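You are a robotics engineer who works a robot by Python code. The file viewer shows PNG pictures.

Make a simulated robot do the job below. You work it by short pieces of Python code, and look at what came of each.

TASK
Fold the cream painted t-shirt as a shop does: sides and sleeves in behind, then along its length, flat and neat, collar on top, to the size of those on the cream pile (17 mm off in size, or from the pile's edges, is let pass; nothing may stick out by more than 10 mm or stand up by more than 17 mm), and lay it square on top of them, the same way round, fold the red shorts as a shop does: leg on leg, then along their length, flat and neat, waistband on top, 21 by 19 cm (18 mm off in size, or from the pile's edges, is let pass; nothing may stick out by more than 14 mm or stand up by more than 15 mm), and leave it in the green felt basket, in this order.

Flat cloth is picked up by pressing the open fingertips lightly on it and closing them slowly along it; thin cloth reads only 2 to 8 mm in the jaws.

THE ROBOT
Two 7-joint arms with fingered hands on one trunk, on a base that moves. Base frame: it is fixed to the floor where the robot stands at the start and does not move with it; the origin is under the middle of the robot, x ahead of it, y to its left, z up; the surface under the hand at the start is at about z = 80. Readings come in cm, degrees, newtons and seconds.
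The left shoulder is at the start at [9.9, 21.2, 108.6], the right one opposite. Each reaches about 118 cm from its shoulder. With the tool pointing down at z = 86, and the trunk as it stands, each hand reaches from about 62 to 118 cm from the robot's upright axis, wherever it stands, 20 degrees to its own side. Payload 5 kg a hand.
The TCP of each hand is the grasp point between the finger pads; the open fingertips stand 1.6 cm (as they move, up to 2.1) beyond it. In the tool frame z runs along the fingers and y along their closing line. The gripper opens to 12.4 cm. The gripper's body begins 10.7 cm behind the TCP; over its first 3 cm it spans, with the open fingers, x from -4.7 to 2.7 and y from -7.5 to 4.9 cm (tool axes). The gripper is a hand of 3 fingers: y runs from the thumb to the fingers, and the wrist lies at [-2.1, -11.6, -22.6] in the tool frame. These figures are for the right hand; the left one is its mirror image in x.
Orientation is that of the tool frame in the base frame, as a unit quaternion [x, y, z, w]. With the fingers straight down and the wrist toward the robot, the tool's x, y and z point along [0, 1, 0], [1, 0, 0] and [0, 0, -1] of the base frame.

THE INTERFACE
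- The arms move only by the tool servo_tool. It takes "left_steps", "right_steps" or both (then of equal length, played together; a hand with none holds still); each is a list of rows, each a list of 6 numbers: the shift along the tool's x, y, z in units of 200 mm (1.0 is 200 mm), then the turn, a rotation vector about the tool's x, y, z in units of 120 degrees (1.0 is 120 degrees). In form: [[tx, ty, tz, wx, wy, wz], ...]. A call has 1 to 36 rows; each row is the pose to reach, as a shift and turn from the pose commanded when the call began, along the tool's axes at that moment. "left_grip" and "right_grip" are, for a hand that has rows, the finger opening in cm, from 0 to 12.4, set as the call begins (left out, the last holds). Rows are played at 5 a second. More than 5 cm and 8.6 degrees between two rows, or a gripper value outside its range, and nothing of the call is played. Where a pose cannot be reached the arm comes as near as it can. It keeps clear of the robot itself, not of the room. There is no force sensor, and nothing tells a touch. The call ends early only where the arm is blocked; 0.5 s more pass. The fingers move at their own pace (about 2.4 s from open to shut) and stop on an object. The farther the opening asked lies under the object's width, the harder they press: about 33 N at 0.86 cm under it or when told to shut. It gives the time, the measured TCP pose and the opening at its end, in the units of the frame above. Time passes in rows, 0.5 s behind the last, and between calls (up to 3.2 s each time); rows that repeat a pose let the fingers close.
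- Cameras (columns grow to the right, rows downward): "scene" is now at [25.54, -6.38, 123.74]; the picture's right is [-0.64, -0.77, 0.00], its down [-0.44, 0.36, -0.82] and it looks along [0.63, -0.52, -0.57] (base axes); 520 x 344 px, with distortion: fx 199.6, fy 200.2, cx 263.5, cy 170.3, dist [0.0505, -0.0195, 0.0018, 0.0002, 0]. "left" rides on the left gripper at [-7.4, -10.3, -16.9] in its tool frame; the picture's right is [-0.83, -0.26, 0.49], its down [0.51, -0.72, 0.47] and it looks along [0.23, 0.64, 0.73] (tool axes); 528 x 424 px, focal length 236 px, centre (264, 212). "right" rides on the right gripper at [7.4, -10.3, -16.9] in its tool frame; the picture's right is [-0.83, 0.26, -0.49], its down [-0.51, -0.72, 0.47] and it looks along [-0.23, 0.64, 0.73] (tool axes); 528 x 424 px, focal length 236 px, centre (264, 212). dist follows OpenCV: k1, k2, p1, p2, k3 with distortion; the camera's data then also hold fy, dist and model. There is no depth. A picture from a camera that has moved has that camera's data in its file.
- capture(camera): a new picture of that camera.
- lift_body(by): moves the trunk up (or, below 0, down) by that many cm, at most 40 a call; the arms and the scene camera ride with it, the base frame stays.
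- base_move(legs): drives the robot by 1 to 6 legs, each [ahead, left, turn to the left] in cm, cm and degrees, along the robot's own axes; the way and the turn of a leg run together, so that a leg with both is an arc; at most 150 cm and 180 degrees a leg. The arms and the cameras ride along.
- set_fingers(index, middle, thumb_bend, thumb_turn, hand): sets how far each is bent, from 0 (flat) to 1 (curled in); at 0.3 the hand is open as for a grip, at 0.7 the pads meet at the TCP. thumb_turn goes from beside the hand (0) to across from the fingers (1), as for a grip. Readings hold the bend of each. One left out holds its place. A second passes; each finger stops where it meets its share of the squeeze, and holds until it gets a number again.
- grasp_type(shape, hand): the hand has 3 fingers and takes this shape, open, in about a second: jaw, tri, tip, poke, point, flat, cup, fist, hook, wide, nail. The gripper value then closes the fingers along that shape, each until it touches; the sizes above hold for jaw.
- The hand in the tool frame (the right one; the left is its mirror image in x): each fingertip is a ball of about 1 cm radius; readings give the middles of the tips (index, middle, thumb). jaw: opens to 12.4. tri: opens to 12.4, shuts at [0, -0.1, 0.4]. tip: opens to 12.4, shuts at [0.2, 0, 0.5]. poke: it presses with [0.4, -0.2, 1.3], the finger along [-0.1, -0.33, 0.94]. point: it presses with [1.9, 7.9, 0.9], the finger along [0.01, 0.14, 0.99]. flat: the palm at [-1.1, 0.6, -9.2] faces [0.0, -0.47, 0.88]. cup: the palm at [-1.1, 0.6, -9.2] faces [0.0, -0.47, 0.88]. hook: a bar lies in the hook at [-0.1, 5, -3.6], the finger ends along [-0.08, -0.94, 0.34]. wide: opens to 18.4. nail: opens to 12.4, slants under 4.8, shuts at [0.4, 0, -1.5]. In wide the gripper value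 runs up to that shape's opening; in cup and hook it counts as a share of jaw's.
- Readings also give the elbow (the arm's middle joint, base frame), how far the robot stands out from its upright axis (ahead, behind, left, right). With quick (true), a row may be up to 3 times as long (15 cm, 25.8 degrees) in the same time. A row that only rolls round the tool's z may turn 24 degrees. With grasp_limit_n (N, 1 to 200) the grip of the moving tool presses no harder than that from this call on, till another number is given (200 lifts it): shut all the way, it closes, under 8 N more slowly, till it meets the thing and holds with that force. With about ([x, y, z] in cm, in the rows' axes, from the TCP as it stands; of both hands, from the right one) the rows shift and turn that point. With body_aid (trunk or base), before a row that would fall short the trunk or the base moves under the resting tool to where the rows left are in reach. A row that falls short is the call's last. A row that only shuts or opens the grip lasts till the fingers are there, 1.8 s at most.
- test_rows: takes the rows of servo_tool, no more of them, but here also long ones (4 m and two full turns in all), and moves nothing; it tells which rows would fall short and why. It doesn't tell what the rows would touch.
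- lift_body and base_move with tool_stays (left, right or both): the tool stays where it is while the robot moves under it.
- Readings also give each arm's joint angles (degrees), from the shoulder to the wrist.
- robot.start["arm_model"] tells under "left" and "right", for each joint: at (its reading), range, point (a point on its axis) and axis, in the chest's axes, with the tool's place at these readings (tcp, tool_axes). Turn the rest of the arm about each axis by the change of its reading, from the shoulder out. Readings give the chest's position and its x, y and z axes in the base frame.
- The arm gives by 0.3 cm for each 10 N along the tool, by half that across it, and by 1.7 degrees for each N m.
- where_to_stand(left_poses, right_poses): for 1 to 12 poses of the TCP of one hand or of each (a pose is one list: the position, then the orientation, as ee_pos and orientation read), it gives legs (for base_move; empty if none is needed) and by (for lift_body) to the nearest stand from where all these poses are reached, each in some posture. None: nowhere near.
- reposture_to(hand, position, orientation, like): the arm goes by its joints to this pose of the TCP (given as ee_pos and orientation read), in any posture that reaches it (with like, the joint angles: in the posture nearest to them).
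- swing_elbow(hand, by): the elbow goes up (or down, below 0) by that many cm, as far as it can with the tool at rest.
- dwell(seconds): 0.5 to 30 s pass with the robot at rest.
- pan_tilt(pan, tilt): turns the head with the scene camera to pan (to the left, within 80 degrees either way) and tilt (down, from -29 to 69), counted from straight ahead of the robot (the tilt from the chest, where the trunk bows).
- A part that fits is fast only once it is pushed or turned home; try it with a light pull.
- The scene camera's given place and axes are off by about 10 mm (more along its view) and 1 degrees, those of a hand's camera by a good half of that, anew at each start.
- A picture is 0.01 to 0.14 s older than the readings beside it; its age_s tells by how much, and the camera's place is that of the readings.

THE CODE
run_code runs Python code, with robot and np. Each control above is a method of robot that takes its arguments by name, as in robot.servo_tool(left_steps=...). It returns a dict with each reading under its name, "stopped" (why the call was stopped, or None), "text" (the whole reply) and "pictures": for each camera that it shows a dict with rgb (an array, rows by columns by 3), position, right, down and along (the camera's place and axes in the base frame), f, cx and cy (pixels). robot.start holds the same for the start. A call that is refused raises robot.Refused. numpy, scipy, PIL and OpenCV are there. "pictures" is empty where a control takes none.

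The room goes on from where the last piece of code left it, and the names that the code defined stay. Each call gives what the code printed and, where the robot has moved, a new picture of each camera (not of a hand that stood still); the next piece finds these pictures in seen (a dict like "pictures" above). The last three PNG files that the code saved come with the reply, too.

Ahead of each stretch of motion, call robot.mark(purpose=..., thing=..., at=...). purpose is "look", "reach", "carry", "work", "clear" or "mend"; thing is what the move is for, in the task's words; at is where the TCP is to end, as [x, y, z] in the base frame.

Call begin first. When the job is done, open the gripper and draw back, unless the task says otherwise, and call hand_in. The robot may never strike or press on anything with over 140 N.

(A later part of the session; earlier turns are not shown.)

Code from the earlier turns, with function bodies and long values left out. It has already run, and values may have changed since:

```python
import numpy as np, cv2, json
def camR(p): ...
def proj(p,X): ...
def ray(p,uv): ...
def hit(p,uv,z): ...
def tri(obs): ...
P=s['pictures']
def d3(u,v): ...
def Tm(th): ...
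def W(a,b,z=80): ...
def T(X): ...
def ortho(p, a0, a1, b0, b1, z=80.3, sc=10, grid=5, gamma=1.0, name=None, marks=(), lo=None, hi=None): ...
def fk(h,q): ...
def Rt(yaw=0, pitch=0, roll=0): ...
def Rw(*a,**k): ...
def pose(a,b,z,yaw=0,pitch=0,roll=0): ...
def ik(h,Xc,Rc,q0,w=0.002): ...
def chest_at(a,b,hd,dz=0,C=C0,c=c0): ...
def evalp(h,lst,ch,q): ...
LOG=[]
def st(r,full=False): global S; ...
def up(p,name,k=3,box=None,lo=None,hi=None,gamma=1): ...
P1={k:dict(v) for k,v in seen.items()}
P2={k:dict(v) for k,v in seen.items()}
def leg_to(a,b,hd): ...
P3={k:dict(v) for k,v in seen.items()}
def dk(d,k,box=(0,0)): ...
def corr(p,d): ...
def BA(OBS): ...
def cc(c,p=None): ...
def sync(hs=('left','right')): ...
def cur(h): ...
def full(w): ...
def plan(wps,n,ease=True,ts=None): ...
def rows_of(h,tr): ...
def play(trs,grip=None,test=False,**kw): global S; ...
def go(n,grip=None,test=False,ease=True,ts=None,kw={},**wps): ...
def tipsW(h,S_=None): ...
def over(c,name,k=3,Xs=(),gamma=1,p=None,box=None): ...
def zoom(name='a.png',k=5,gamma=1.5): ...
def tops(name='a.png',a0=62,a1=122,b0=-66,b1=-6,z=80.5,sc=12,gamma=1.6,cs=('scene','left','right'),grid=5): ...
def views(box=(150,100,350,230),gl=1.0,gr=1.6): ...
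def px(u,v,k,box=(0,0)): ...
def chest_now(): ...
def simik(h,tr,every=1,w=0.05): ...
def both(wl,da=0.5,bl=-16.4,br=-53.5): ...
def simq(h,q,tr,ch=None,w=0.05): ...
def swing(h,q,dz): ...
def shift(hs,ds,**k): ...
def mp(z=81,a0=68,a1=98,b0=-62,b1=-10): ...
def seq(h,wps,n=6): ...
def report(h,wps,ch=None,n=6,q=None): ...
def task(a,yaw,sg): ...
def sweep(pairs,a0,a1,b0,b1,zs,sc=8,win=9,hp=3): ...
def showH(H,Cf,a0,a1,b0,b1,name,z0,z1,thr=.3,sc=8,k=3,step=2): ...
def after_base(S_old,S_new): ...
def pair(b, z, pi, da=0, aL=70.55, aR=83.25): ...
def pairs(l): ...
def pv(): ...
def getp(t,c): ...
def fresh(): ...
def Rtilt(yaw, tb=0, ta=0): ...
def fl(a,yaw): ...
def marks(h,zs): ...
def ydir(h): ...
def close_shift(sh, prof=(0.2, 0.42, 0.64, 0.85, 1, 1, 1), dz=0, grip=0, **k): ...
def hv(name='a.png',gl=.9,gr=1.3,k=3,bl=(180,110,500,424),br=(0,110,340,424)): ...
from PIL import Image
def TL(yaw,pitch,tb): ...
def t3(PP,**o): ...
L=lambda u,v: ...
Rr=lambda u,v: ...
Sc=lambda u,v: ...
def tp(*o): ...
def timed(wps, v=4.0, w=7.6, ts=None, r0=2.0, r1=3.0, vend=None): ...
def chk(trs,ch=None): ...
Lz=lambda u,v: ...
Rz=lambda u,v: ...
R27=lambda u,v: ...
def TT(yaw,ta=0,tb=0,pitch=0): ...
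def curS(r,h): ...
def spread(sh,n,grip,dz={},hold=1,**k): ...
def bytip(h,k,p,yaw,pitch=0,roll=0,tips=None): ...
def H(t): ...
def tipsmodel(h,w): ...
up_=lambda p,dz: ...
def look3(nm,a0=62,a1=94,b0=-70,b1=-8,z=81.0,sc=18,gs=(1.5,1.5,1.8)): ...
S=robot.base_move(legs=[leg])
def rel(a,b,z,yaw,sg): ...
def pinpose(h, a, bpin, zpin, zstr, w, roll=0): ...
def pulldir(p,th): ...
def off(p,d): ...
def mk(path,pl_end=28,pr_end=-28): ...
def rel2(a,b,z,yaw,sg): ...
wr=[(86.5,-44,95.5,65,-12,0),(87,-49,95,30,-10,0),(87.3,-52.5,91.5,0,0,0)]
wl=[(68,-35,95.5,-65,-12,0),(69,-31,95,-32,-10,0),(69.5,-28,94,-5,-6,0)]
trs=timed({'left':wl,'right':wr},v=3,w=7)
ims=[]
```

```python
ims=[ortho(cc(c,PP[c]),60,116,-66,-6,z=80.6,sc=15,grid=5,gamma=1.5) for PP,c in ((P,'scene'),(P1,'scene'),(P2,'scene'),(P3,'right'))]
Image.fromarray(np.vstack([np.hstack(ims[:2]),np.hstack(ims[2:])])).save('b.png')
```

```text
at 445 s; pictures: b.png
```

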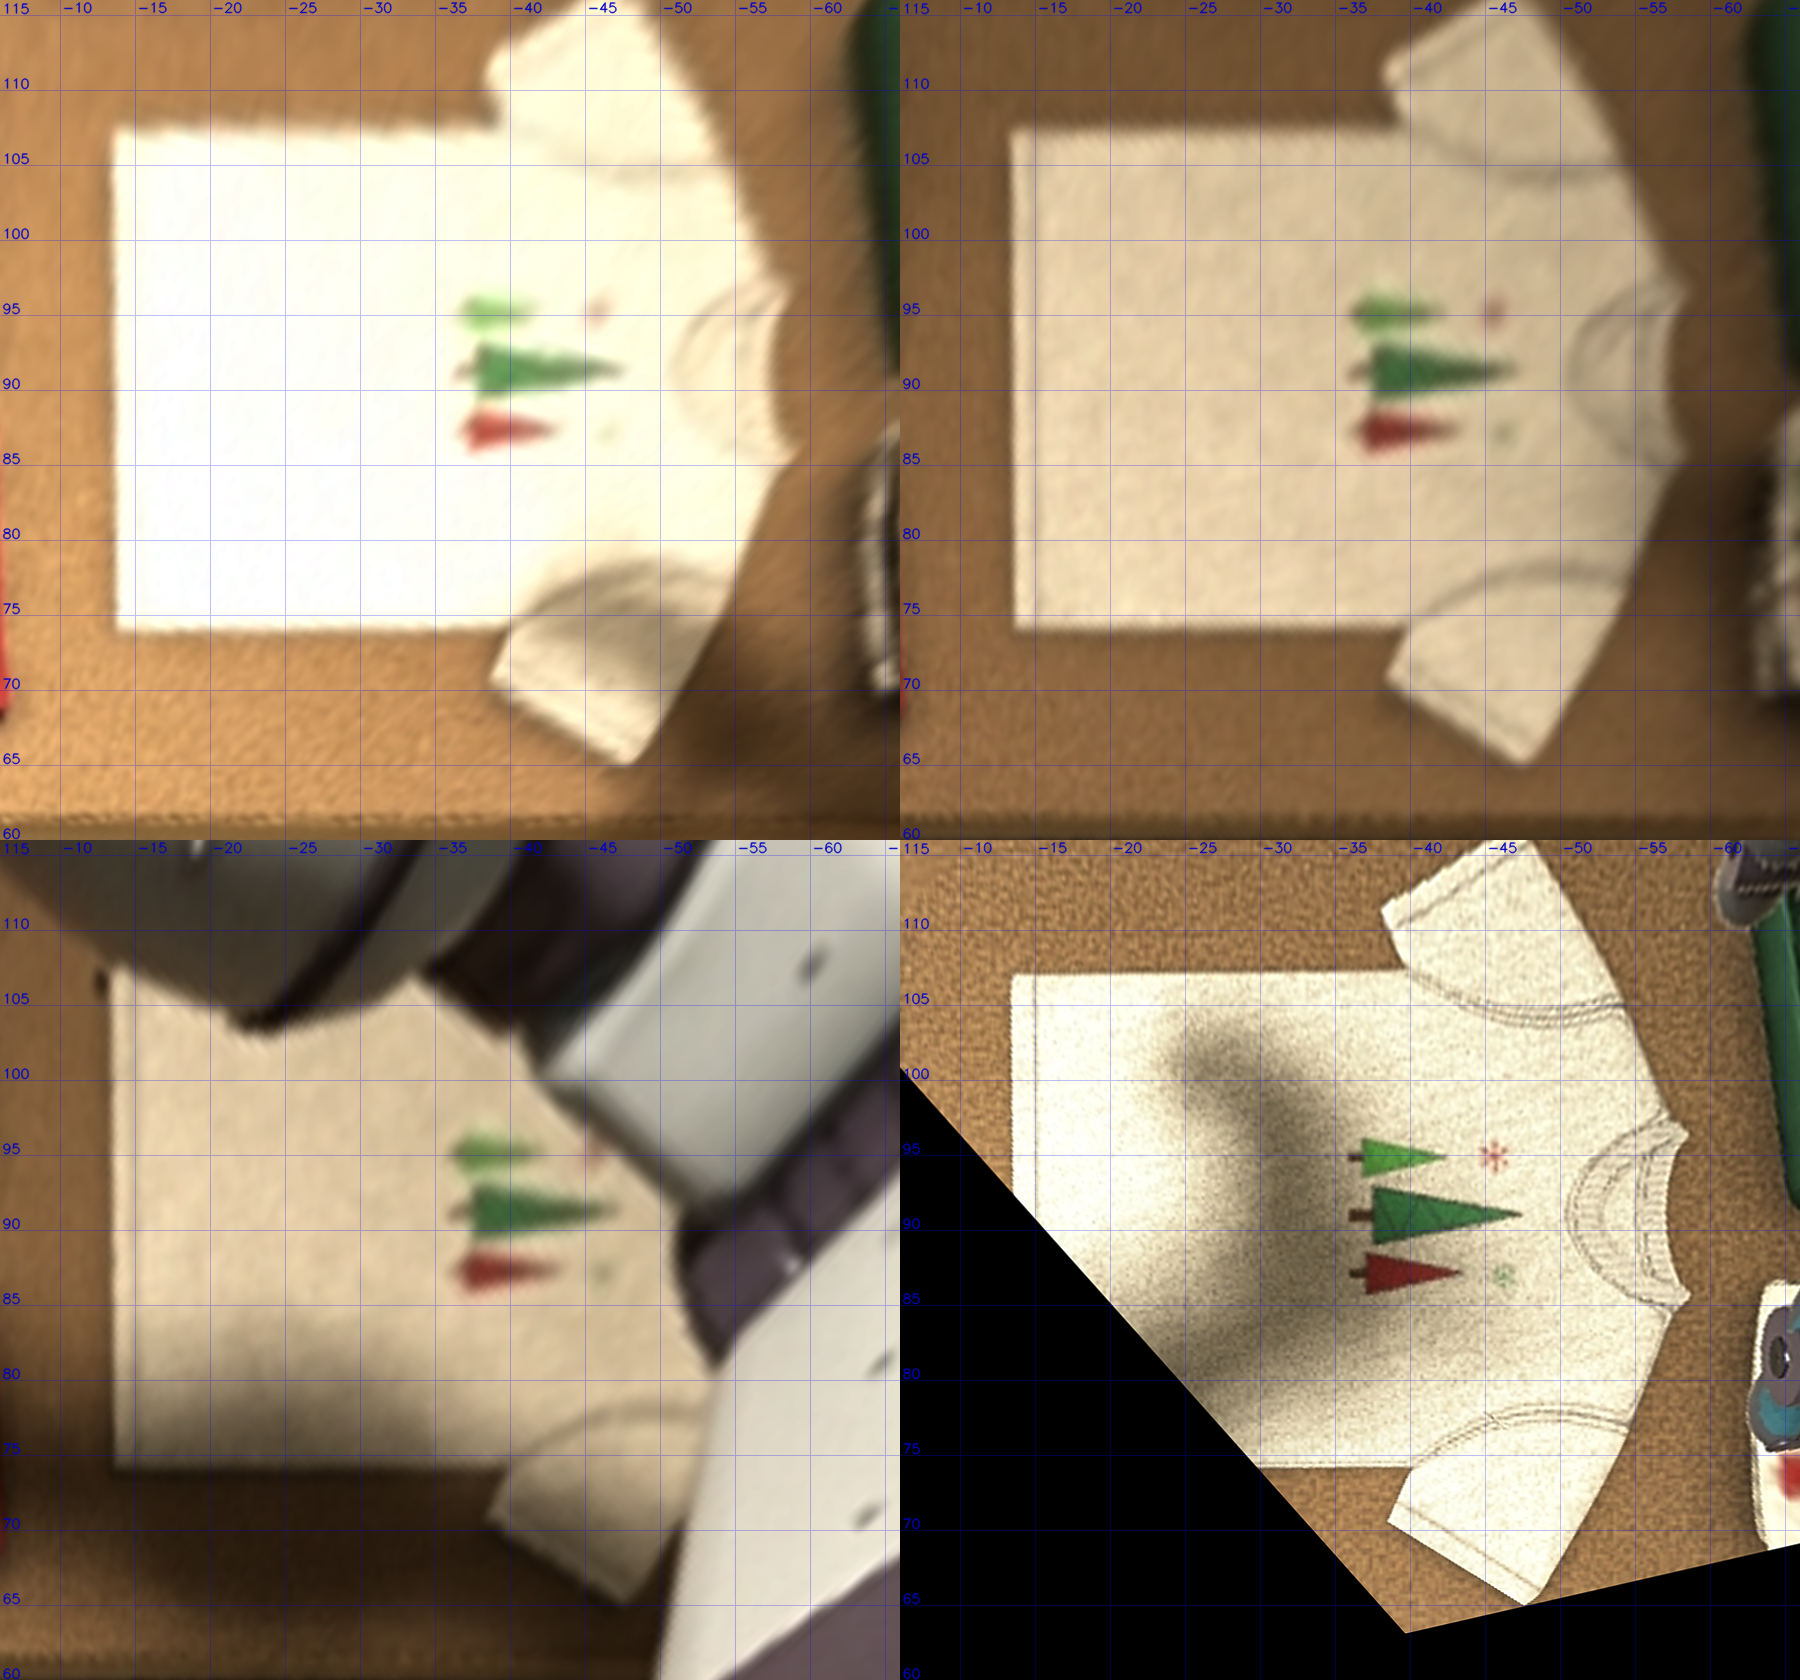

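```python
Hh,Cf=sweep([cc('left',P97['left']),cc('left',P96['left'])],60,74,-54,-30,np.arange(79.5,86,0.1),sc=12,win=13,hp=3)
showH(Hh,Cf,60,74,-54,-30,'a.png',80,85,thr=.3,sc=12,k=4,step=1)
Hh,Cf=sweep([cc('left',P97['left']),cc('right',P97['right'])],73,92,-62,-32,np.arange(79.5,87,0.1),sc=12,win=13,hp=3)
showH(Hh,Cf,73,92,-62,-32,'b.png',80,85,thr=.3,sc=12,k=4,step=1)
```

```text
at 445 s; pictures: a.png, b.png
```

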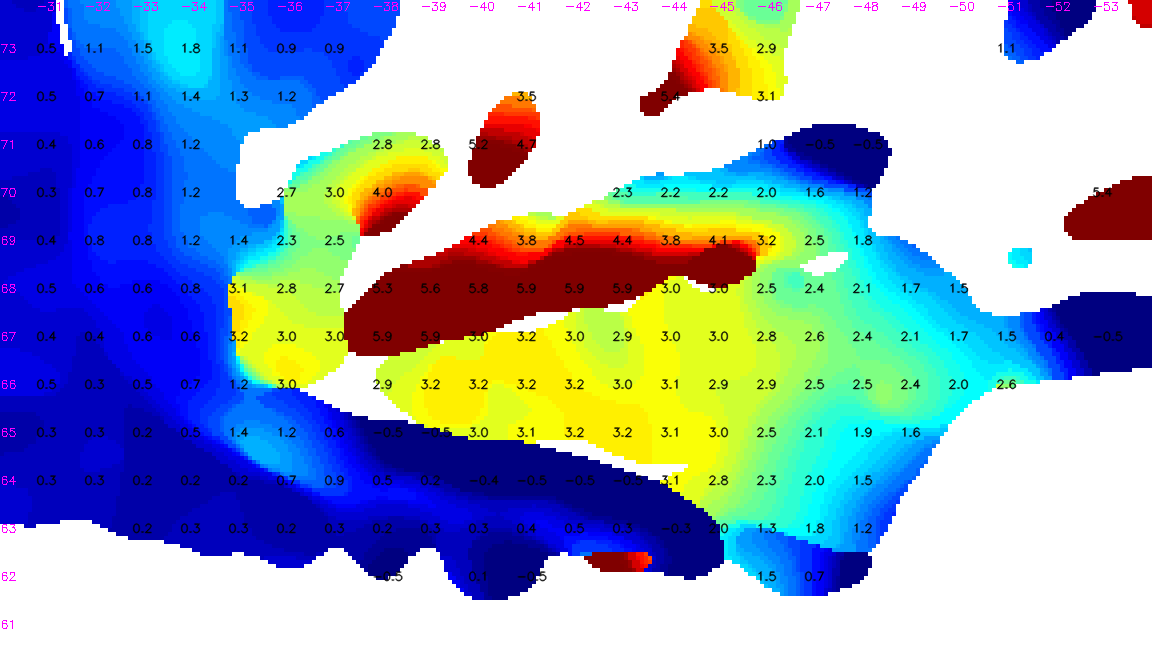

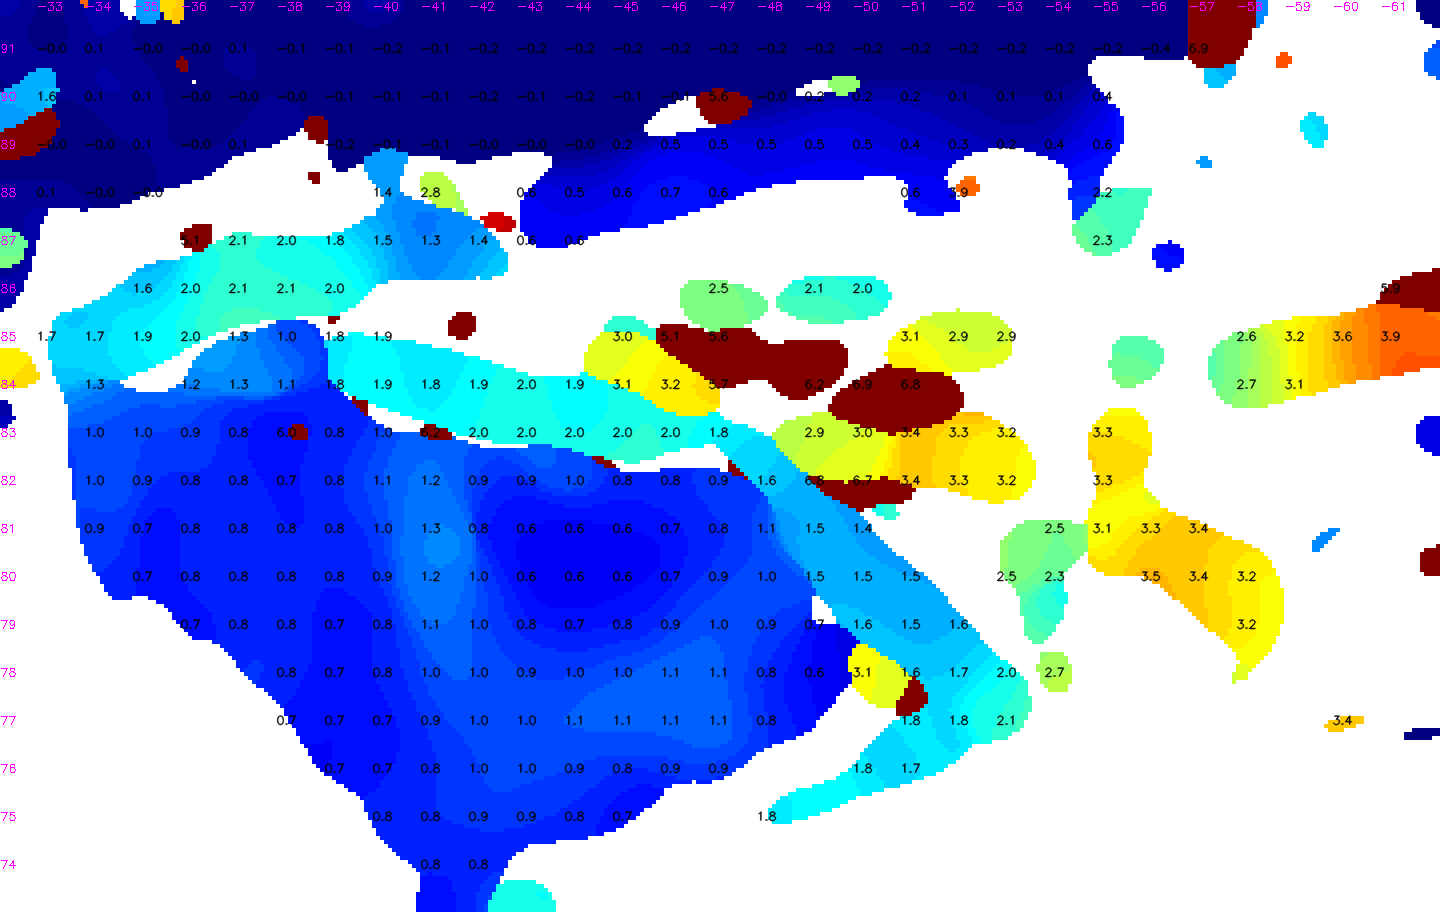

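```python
robot.mark(purpose='mend',thing='cream t-shirt',at=[float(x) for x in W(86.4,-52.3,82.1)])
So=S; S=robot.base_move(legs=[leg_to(4.0,-46.3,0)],tool_stays='both'); print(S['stopped']); after_base(So,S); print(cur('left').round(1),cur('right').round(1))
tr_=tipsmodel('right',3.3); tl=tipsmodel('left',3.4)
pr=bytip('right','f',(89.0,-52.65,81.15),0,-12,0,tips=tr_); pl=bytip('left','t',(62.6,-44.8,82.0),0,0,0,tips=tl)
print(np.round(pr,2),np.round(pl,2),(np.array(pr[:3])+Rt(*pr[3:])@np.array(tr_[2])).round(2))
trs=timed({'left':[(67.5,-37,92,-2,-3,0),up_(pl,5),pl],'right':[tuple((cur('right')+np.array(up_(pr,5)))/2),up_(pr,4),pr]},v=2.6,w=6,vend=0.5); chk(trs)
```

```text
None
base [  4.3 -46.2   0. ] -0.2
[ 69.9 -28.   94.   -5.   -5.9   0. ] [ 87.4 -52.4  91.5   0.2  -0.    0.2]
[ 86.51 -52.29  82.17   0.   -12.     0.  ] [ 65.35 -44.8   82.35   0.     0.     0.  ] [ 83.79 -52.29  82.39]
left 15 rows; maxstep 3.0 |q6|min 79.0 err 0.0 marg 20.0 end [ 74.  36. -79. 120.  21. -87.  79.] elb [ 42.   0. 104.]
right 15 rows; maxstep 2.0 |q6|min 75.0 err 0.0 marg 36.0 end [ 83.  27. -70.  82.  43. -75.  52.] elb [ 49. -86. 107.]
at 447 s; pictures: scene
```

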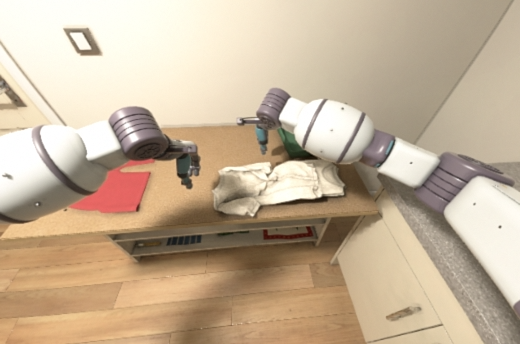

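```python
play(trs,grip={'left':3.4,'right':3.3})
for h in ('left','right'): print(h,[T(x).round(2) for x in tipsW(h)])
look3('P98',58,95,-70,-26,z=81.5,sc=17,gs=(2,1.8,1.8))
over('right','c.png',4,gamma=1.5,p=P98['right'],box=(50,150,400,424));over('left','b.png',4,gamma=1.5,p=P98['left'],box=(100,100,450,400));
```

```text
t 451.3 stopped None wall 35s ["left joints allow a turn about the tool's z of", "right joints allow a turn about the tool's z of"]
  left [ 65.26 -45.    82.65] err [-0.09 -0.2   0.3 ] rot [ 0.2 -0.   0.2] w 3.52 tipz [82.21 82.16 82.24] tips [[-0.8, 2.68, 0.43], [1.44, 2.71, 0.48], [-0.02, -2.82, 0.42]] elb [ 42.   0. 104.] q [ 74.  36. -78. 119.  21. -87.  78.]
  right [ 86.61 -52.41  82.19] err [ 0.1  -0.12  0.02] rot [-0.1  0.1  0. ] w 3.29 tipz [81.14 81.13 82.4 ] tips [[0.82, 2.63, 0.52], [-1.48, 2.61, 0.53], [-0.02, -2.71, 0.36]] elb [ 49. -86. 107.] q [ 82.  27. -69.  82.  43. -75.  52.]
left [array([ 67.93, -45.81,  82.21]), array([ 67.97, -43.57,  82.16]), array([ 62.44, -45.01,  82.24])]
right [array([ 89.08, -51.59,  81.14]), array([ 89.06, -53.89,  81.13]), array([ 83.89, -52.43,  82.4 ])]
at 451 s; pictures: scene, right, left, a.png, c.png, b.png
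```

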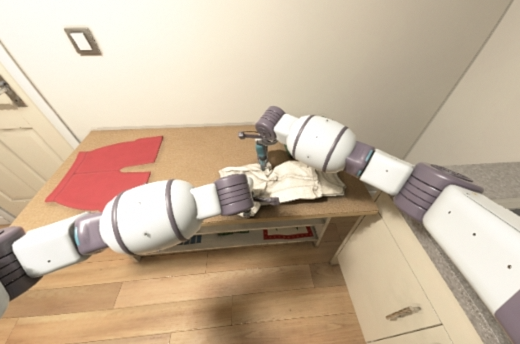

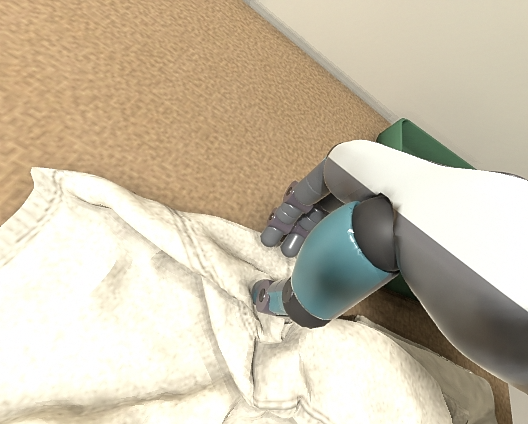

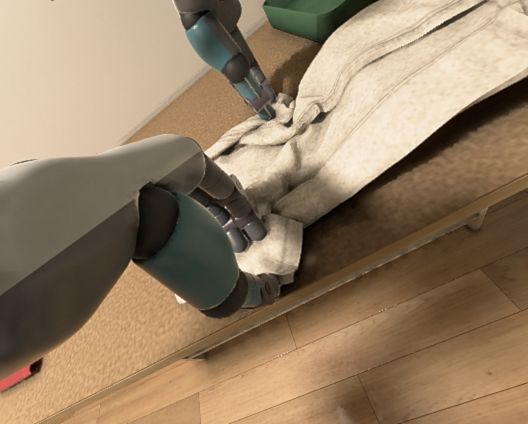

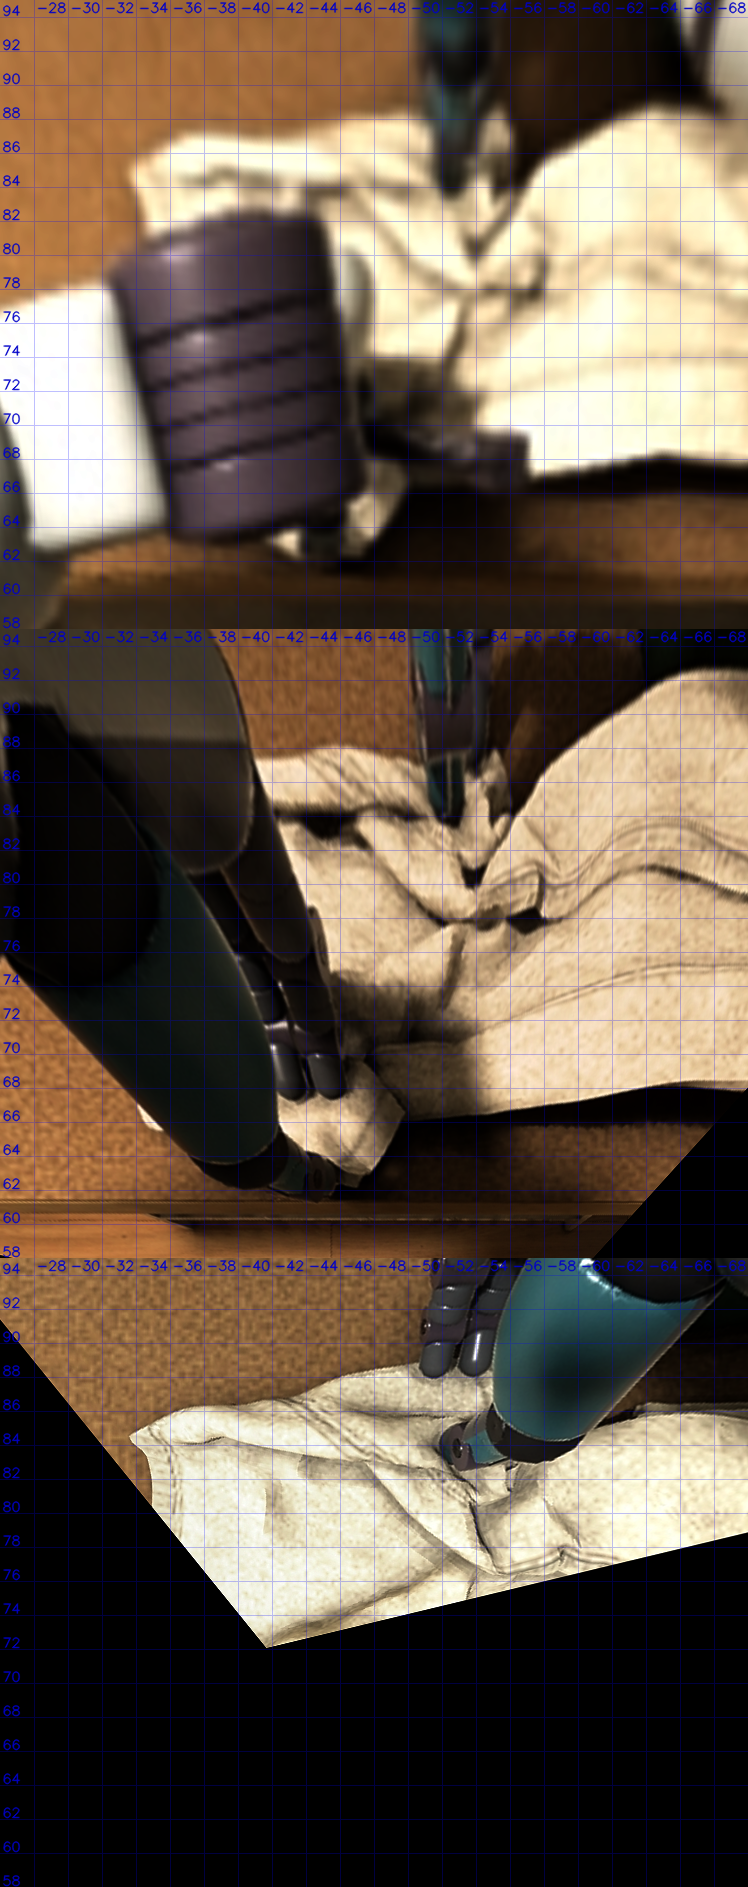

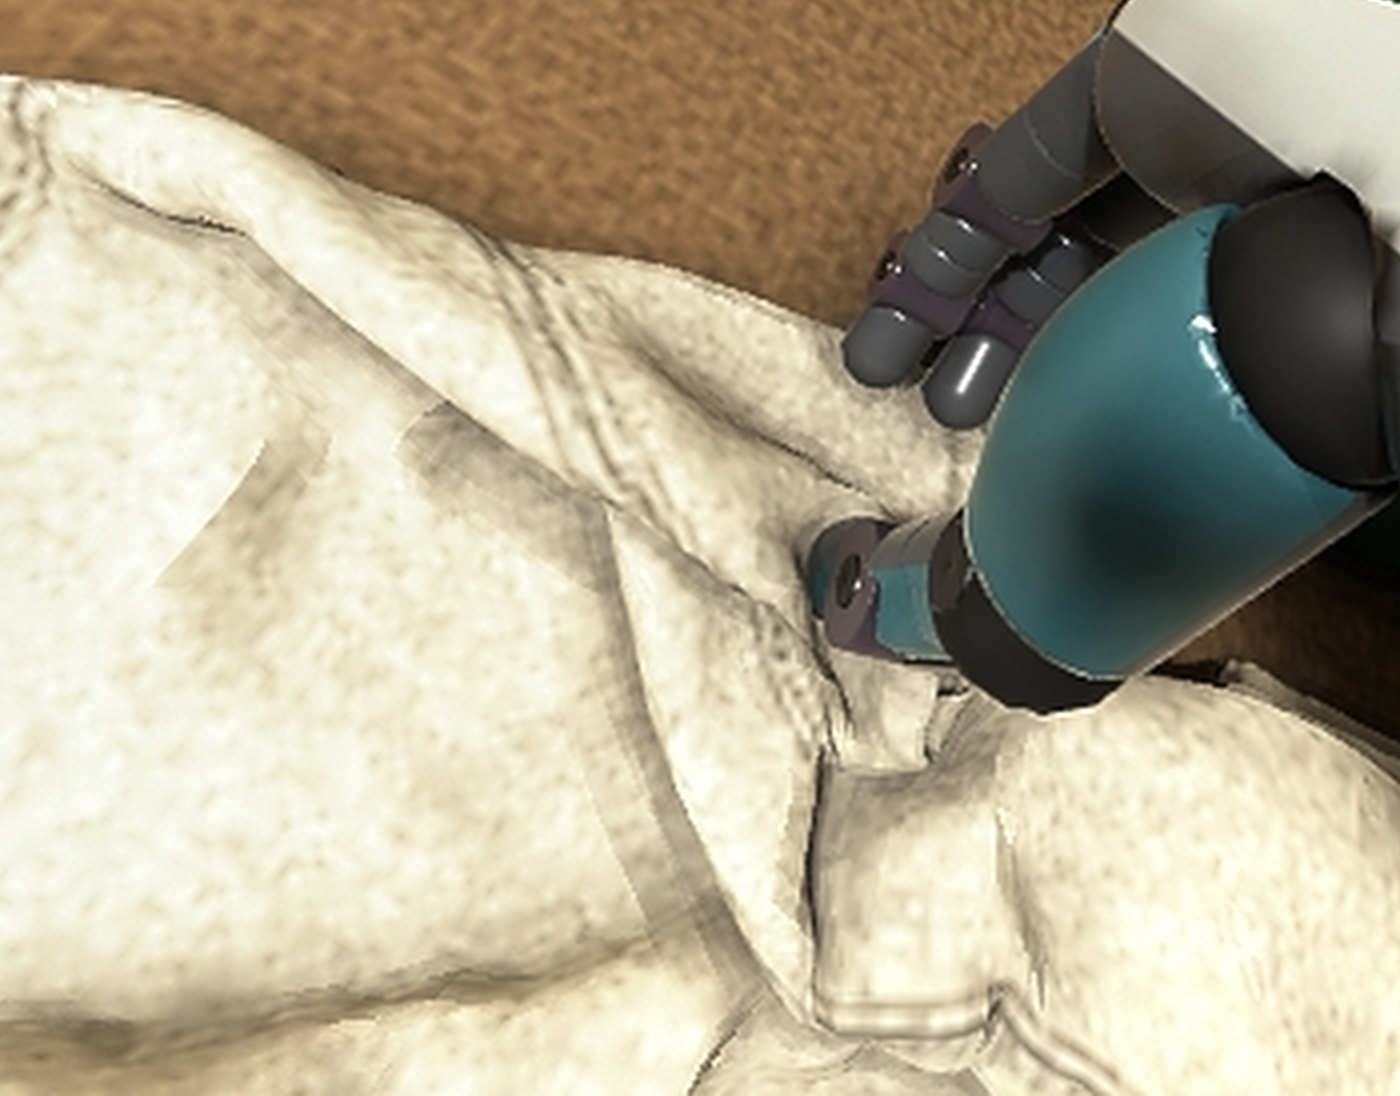

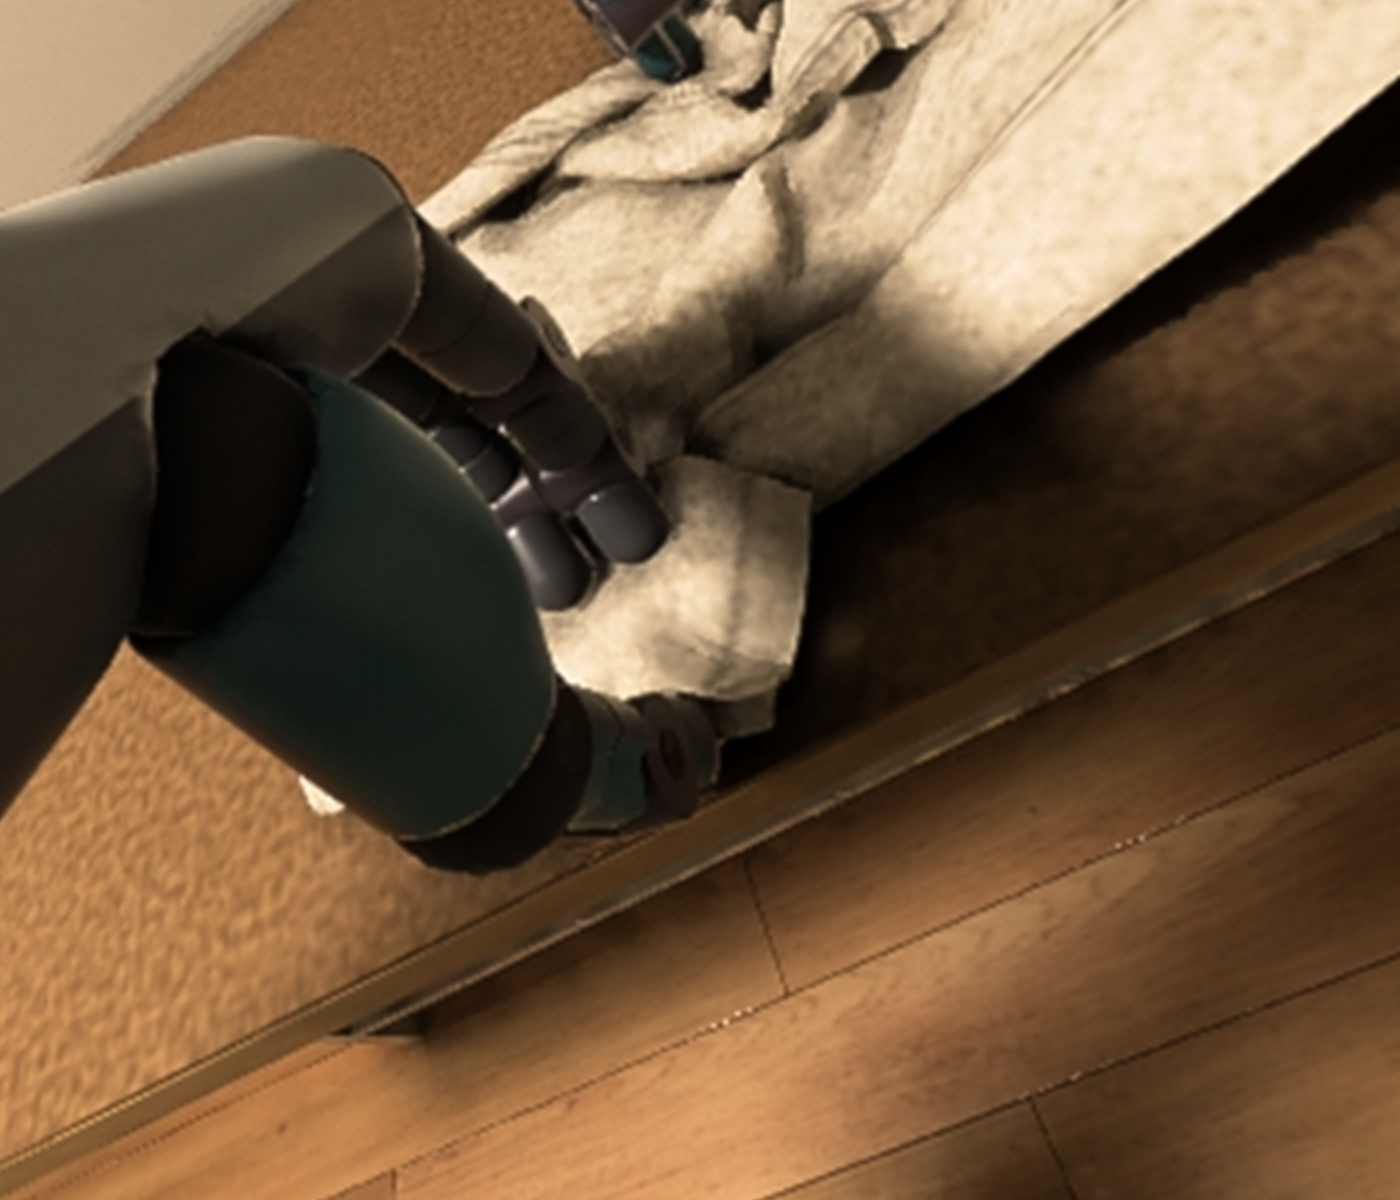

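```python
F=[.28,.56,.84,1,1,1,1]
rr=[bytip('right','f',(89.0-0.8*f,-52.65,81.15+0.12*f),0,-12+4*f,0,tips=tipsmodel('right',max(0,3.3-1.0*(i+1)))) for i,f in enumerate(F)]
rl=[bytip('left','t',(62.6+0.3*f,-44.8,82.0-0.85*min(1,f*1.6)),0,4*f,0,tips=tipsmodel('left',max(0,3.4-1.0*(i+1)))) for i,f in enumerate(F)]
play({'left':np.array(rl),'right':np.array(rr)},grip=0,grasp_limit_n=25)
cl,cr=cur('left'),cur('right')
trs=timed({'left':[off(cl,(-0.2,0.1,1.2)),(63.0,-44.3,85.5,-8,2,0)],'right':[off(cr,(0.2,0.2,1.2)),(88.8,-51.2,85.5,8,-8,0)]},v=1.2,w=4); play(trs)
look3('P99',58,95,-70,-26,z=81.5,sc=17,gs=(2,1.8,1.8))
over('right','c.png',4,gamma=1.5,p=P99['right'],box=(50,150,400,424));over('left','b.png',4,gamma=1.5,p=P99['left'],box=(100,100,450,400));
```

```text
t 453.9 stopped None wall 50s ["left joints allow a turn about the tool's z of", "right joints allow a turn about the tool's z of"]
  left [ 63.88 -45.01  81.95] err [-0.05 -0.21  0.38] rot [-0.   0.1  0.3] w 0.0 tipz [81.62 81.51 81.56] tips [[-0.76, 1.12, 0.41], [1.6, 0.37, 0.47], [0.0, -0.79, 0.34]] elb [ 41.   0. 102.] q [ 72.  37. -80. 122.  14. -87.  81.]
  right [ 87.37 -52.24  81.9 ] err [0.09 0.05 0.02] rot [-0.1 -0.1  0.1] w 0.01 tipz [81.35 81.55 81.7 ] tips [[0.72, 0.37, 0.5], [-1.59, -0.12, 0.37], [-0.19, -0.65, 0.29]] elb [ 49. -87. 107.] q [ 81.  27. -70.  83.  39. -73.  54.]
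t 455.9 stopped None wall 40s ["left joints allow a turn about the tool's z of", "right joints allow a turn about the tool's z of"]
  left [ 62.94 -44.29  85.61] err [-0.06  0.01  0.11] rot [ 0.3 -0.2 -0.1] w 0.0 tipz [85.28 85.15 85.25] tips [[-0.65, 1.03, 0.36], [1.6, 0.37, 0.47], [0.0, -0.79, 0.34]] elb [ 41.   3. 106.] q [ 76.  40. -79. 126.  22. -84.  74.]
  right [ 88.98 -51.23  85.47] err [ 0.18 -0.03 -0.03] rot [ 0.   0.1 -0. ] w 0.01 tipz [84.83 84.94 85.15] tips [[0.8, 0.56, 0.57], [-1.47, 0.49, 0.46], [-0.08, -0.8, 0.44]] elb [ 49. -86. 109.] q [ 85.  27. -70.  81.  45. -71.  44.]
at 456 s; pictures: scene, right, left, a.png, c.png, b.png
```

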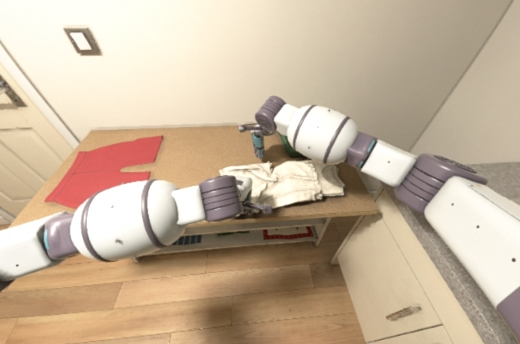

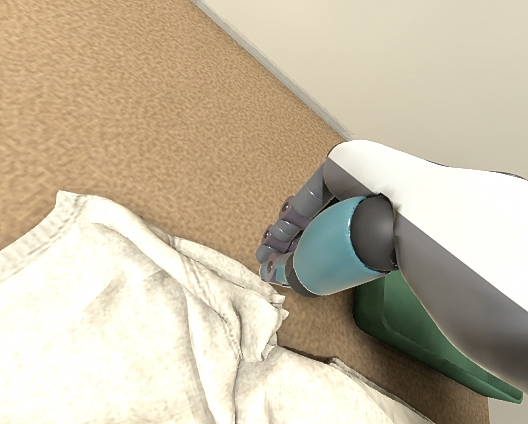

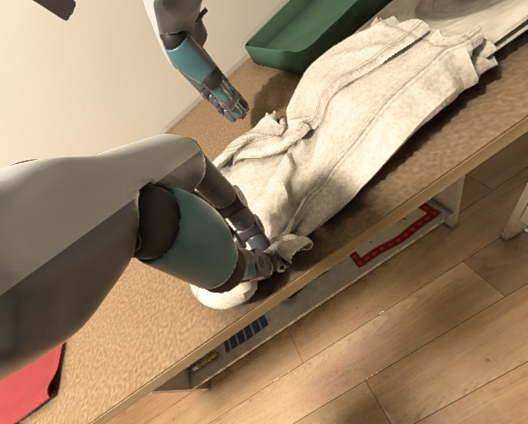

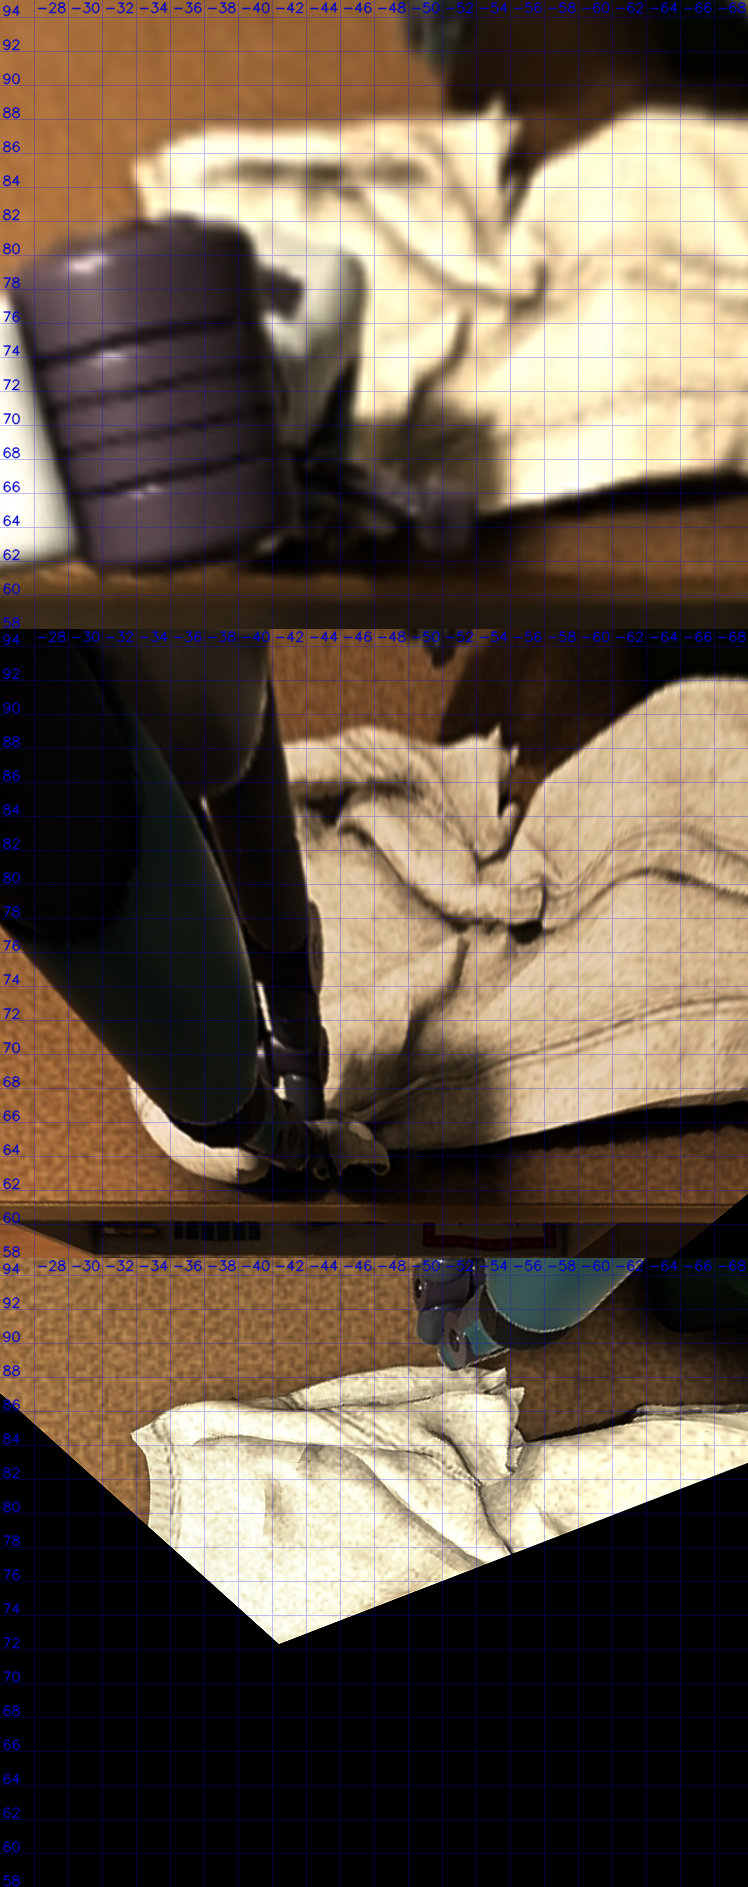

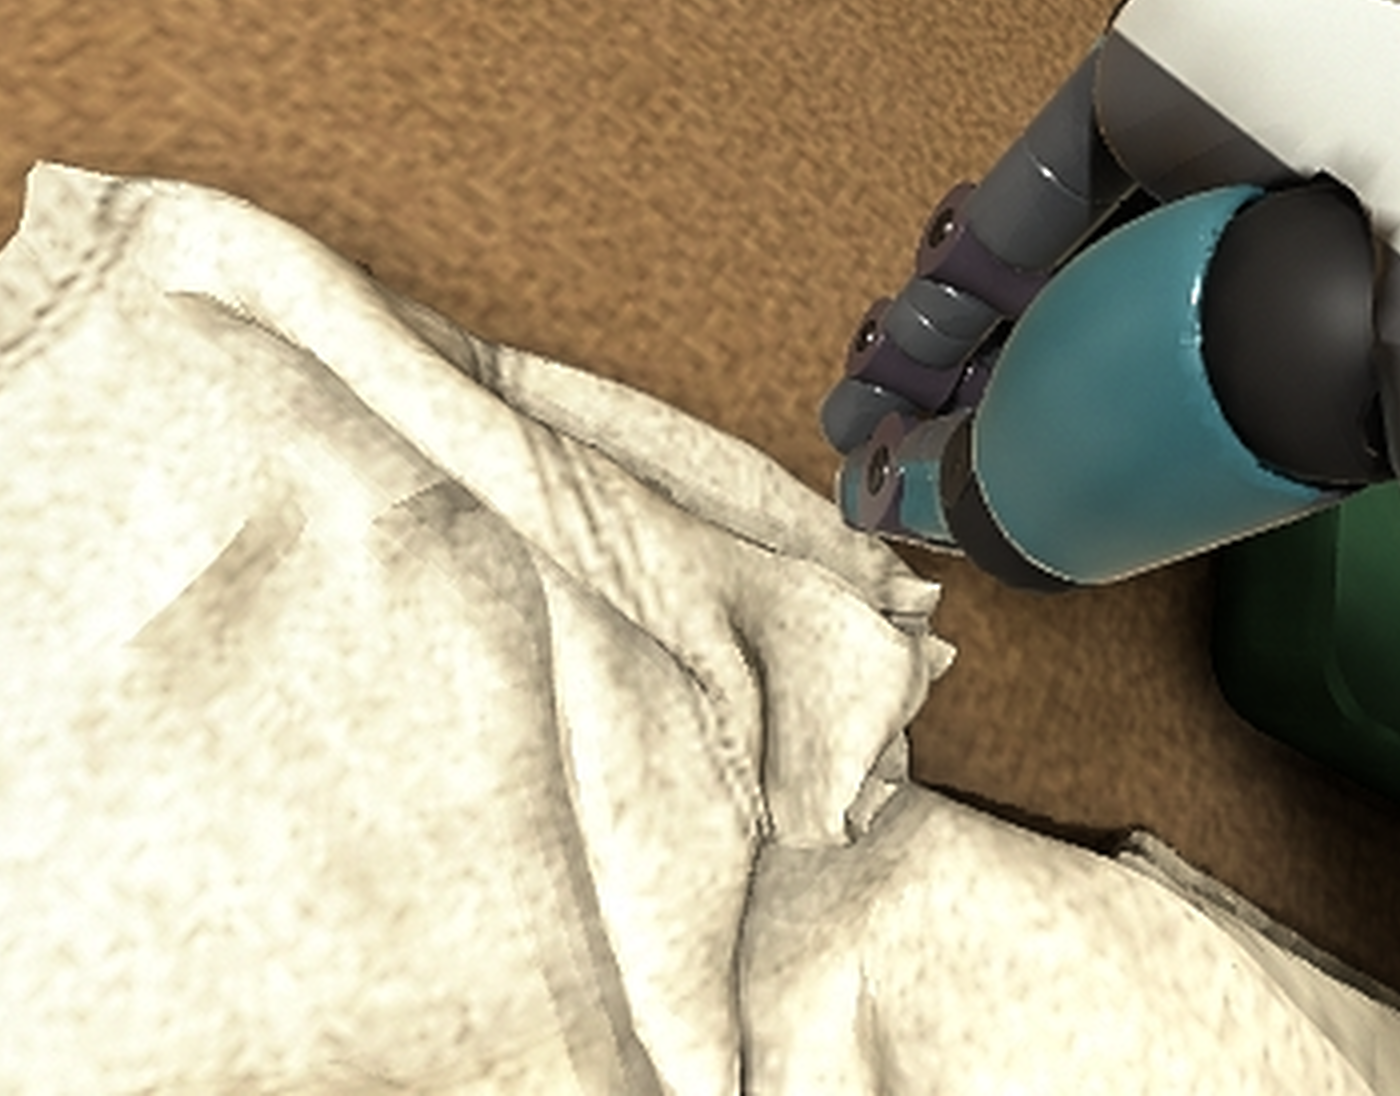

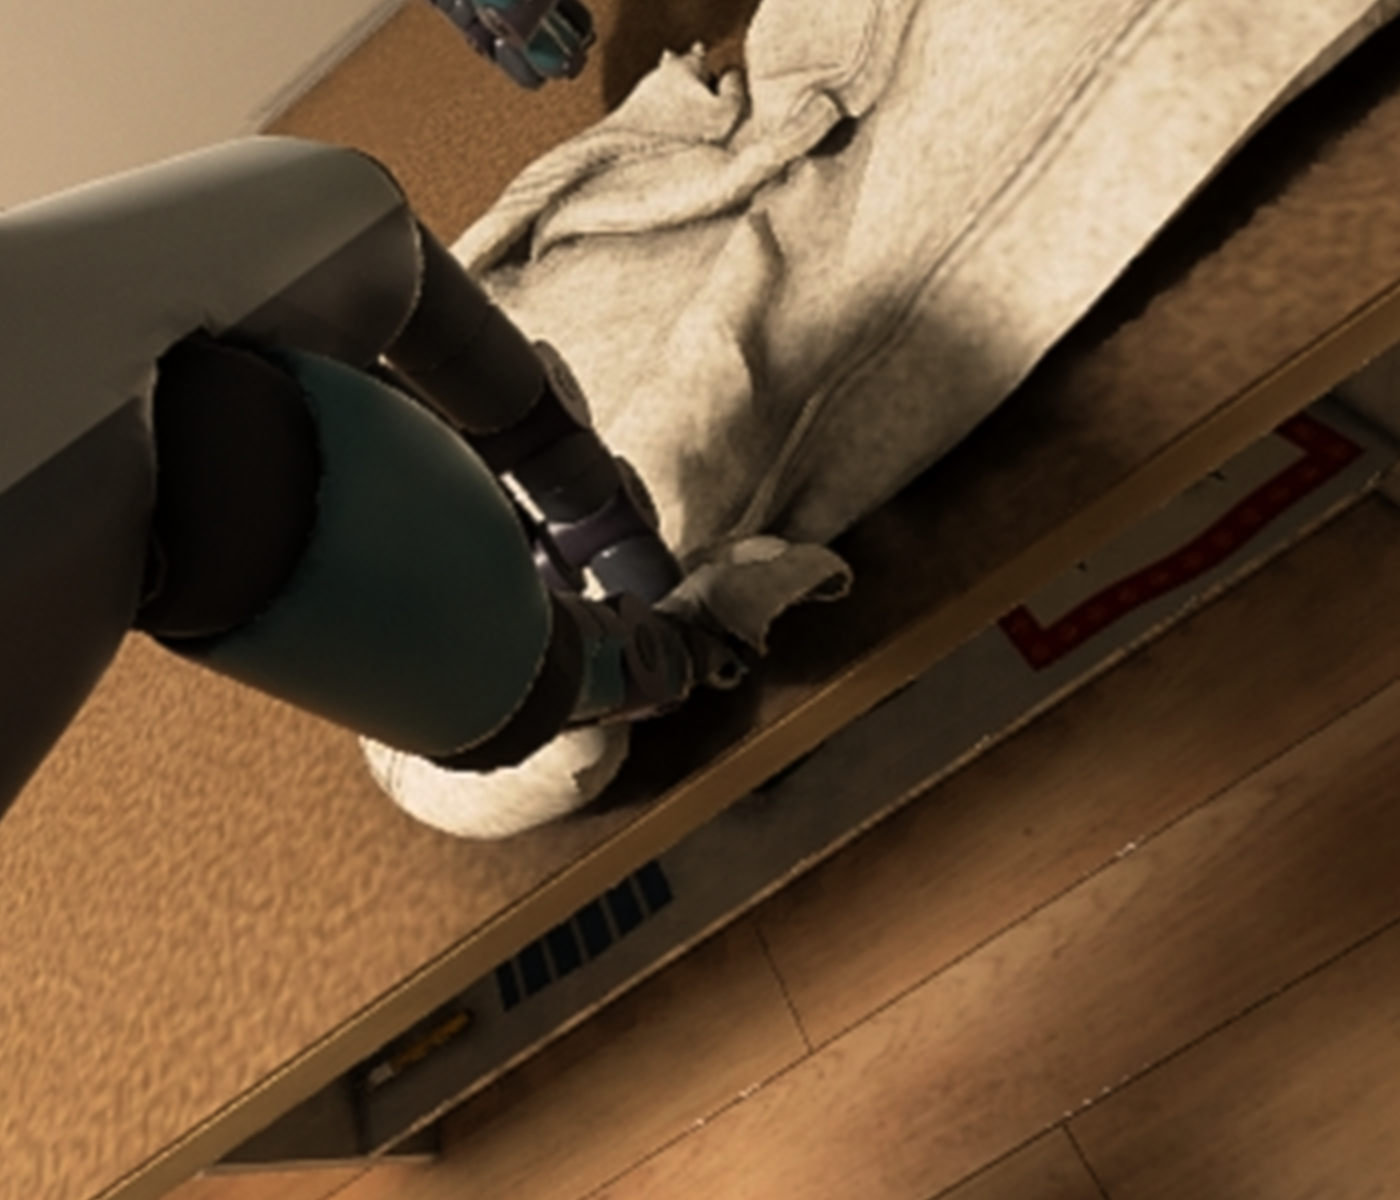

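```python
print(cur('left'), cur('right'))
print(tipsW('left'), tipsW('right'))
look3('P100',55,100,-90,-25)
```

```text
<lambda> (p, dz)
[ 63.  -44.3  85.5  -8.    2.    0. ] [ 8.8800000e+01 -5.1200000e+01  8.5500000e+01  8.0000000e+00
 -8.0000000e+00 -7.9513867e-16]
[[ 40.60814281 -66.80814178  85.28346656]
 [ 41.22141533 -64.54644526  85.14626001]
 [ 39.39444608 -65.30452831  85.24622715]] [[ 61.84140635 -81.81522265  84.82814668]
 [ 61.183401   -83.98854918  84.94468313]
 [ 60.32609915 -82.30892856  85.14594942]]
at 458 s; pictures: none, as the robot has not moved
```

View /tmp/a.png

```text
The path /tmp/a.png does not exist. Please provide a valid path.
```

```python
import os
print(os.getcwd(), os.listdir('.')[:30])
print(P100.keys() if 'P100' in globals() else None)
look3('P100',55,100,-90,-25)
```

```text
/workdir/runs/start0 ['now.json', '.link', 'left0.png', 'o_scene.png', '.new', 'a.png', '.mark', 'o_left.png', 'c.png', '.shown', 'right0.png', 'scene0.png', 'printed.txt', 'pics', 'o_right.png', 'b.png']
dict_keys(['scene', 'right', 'left'])
at 460 s; pictures: none, as the robot has not moved
```

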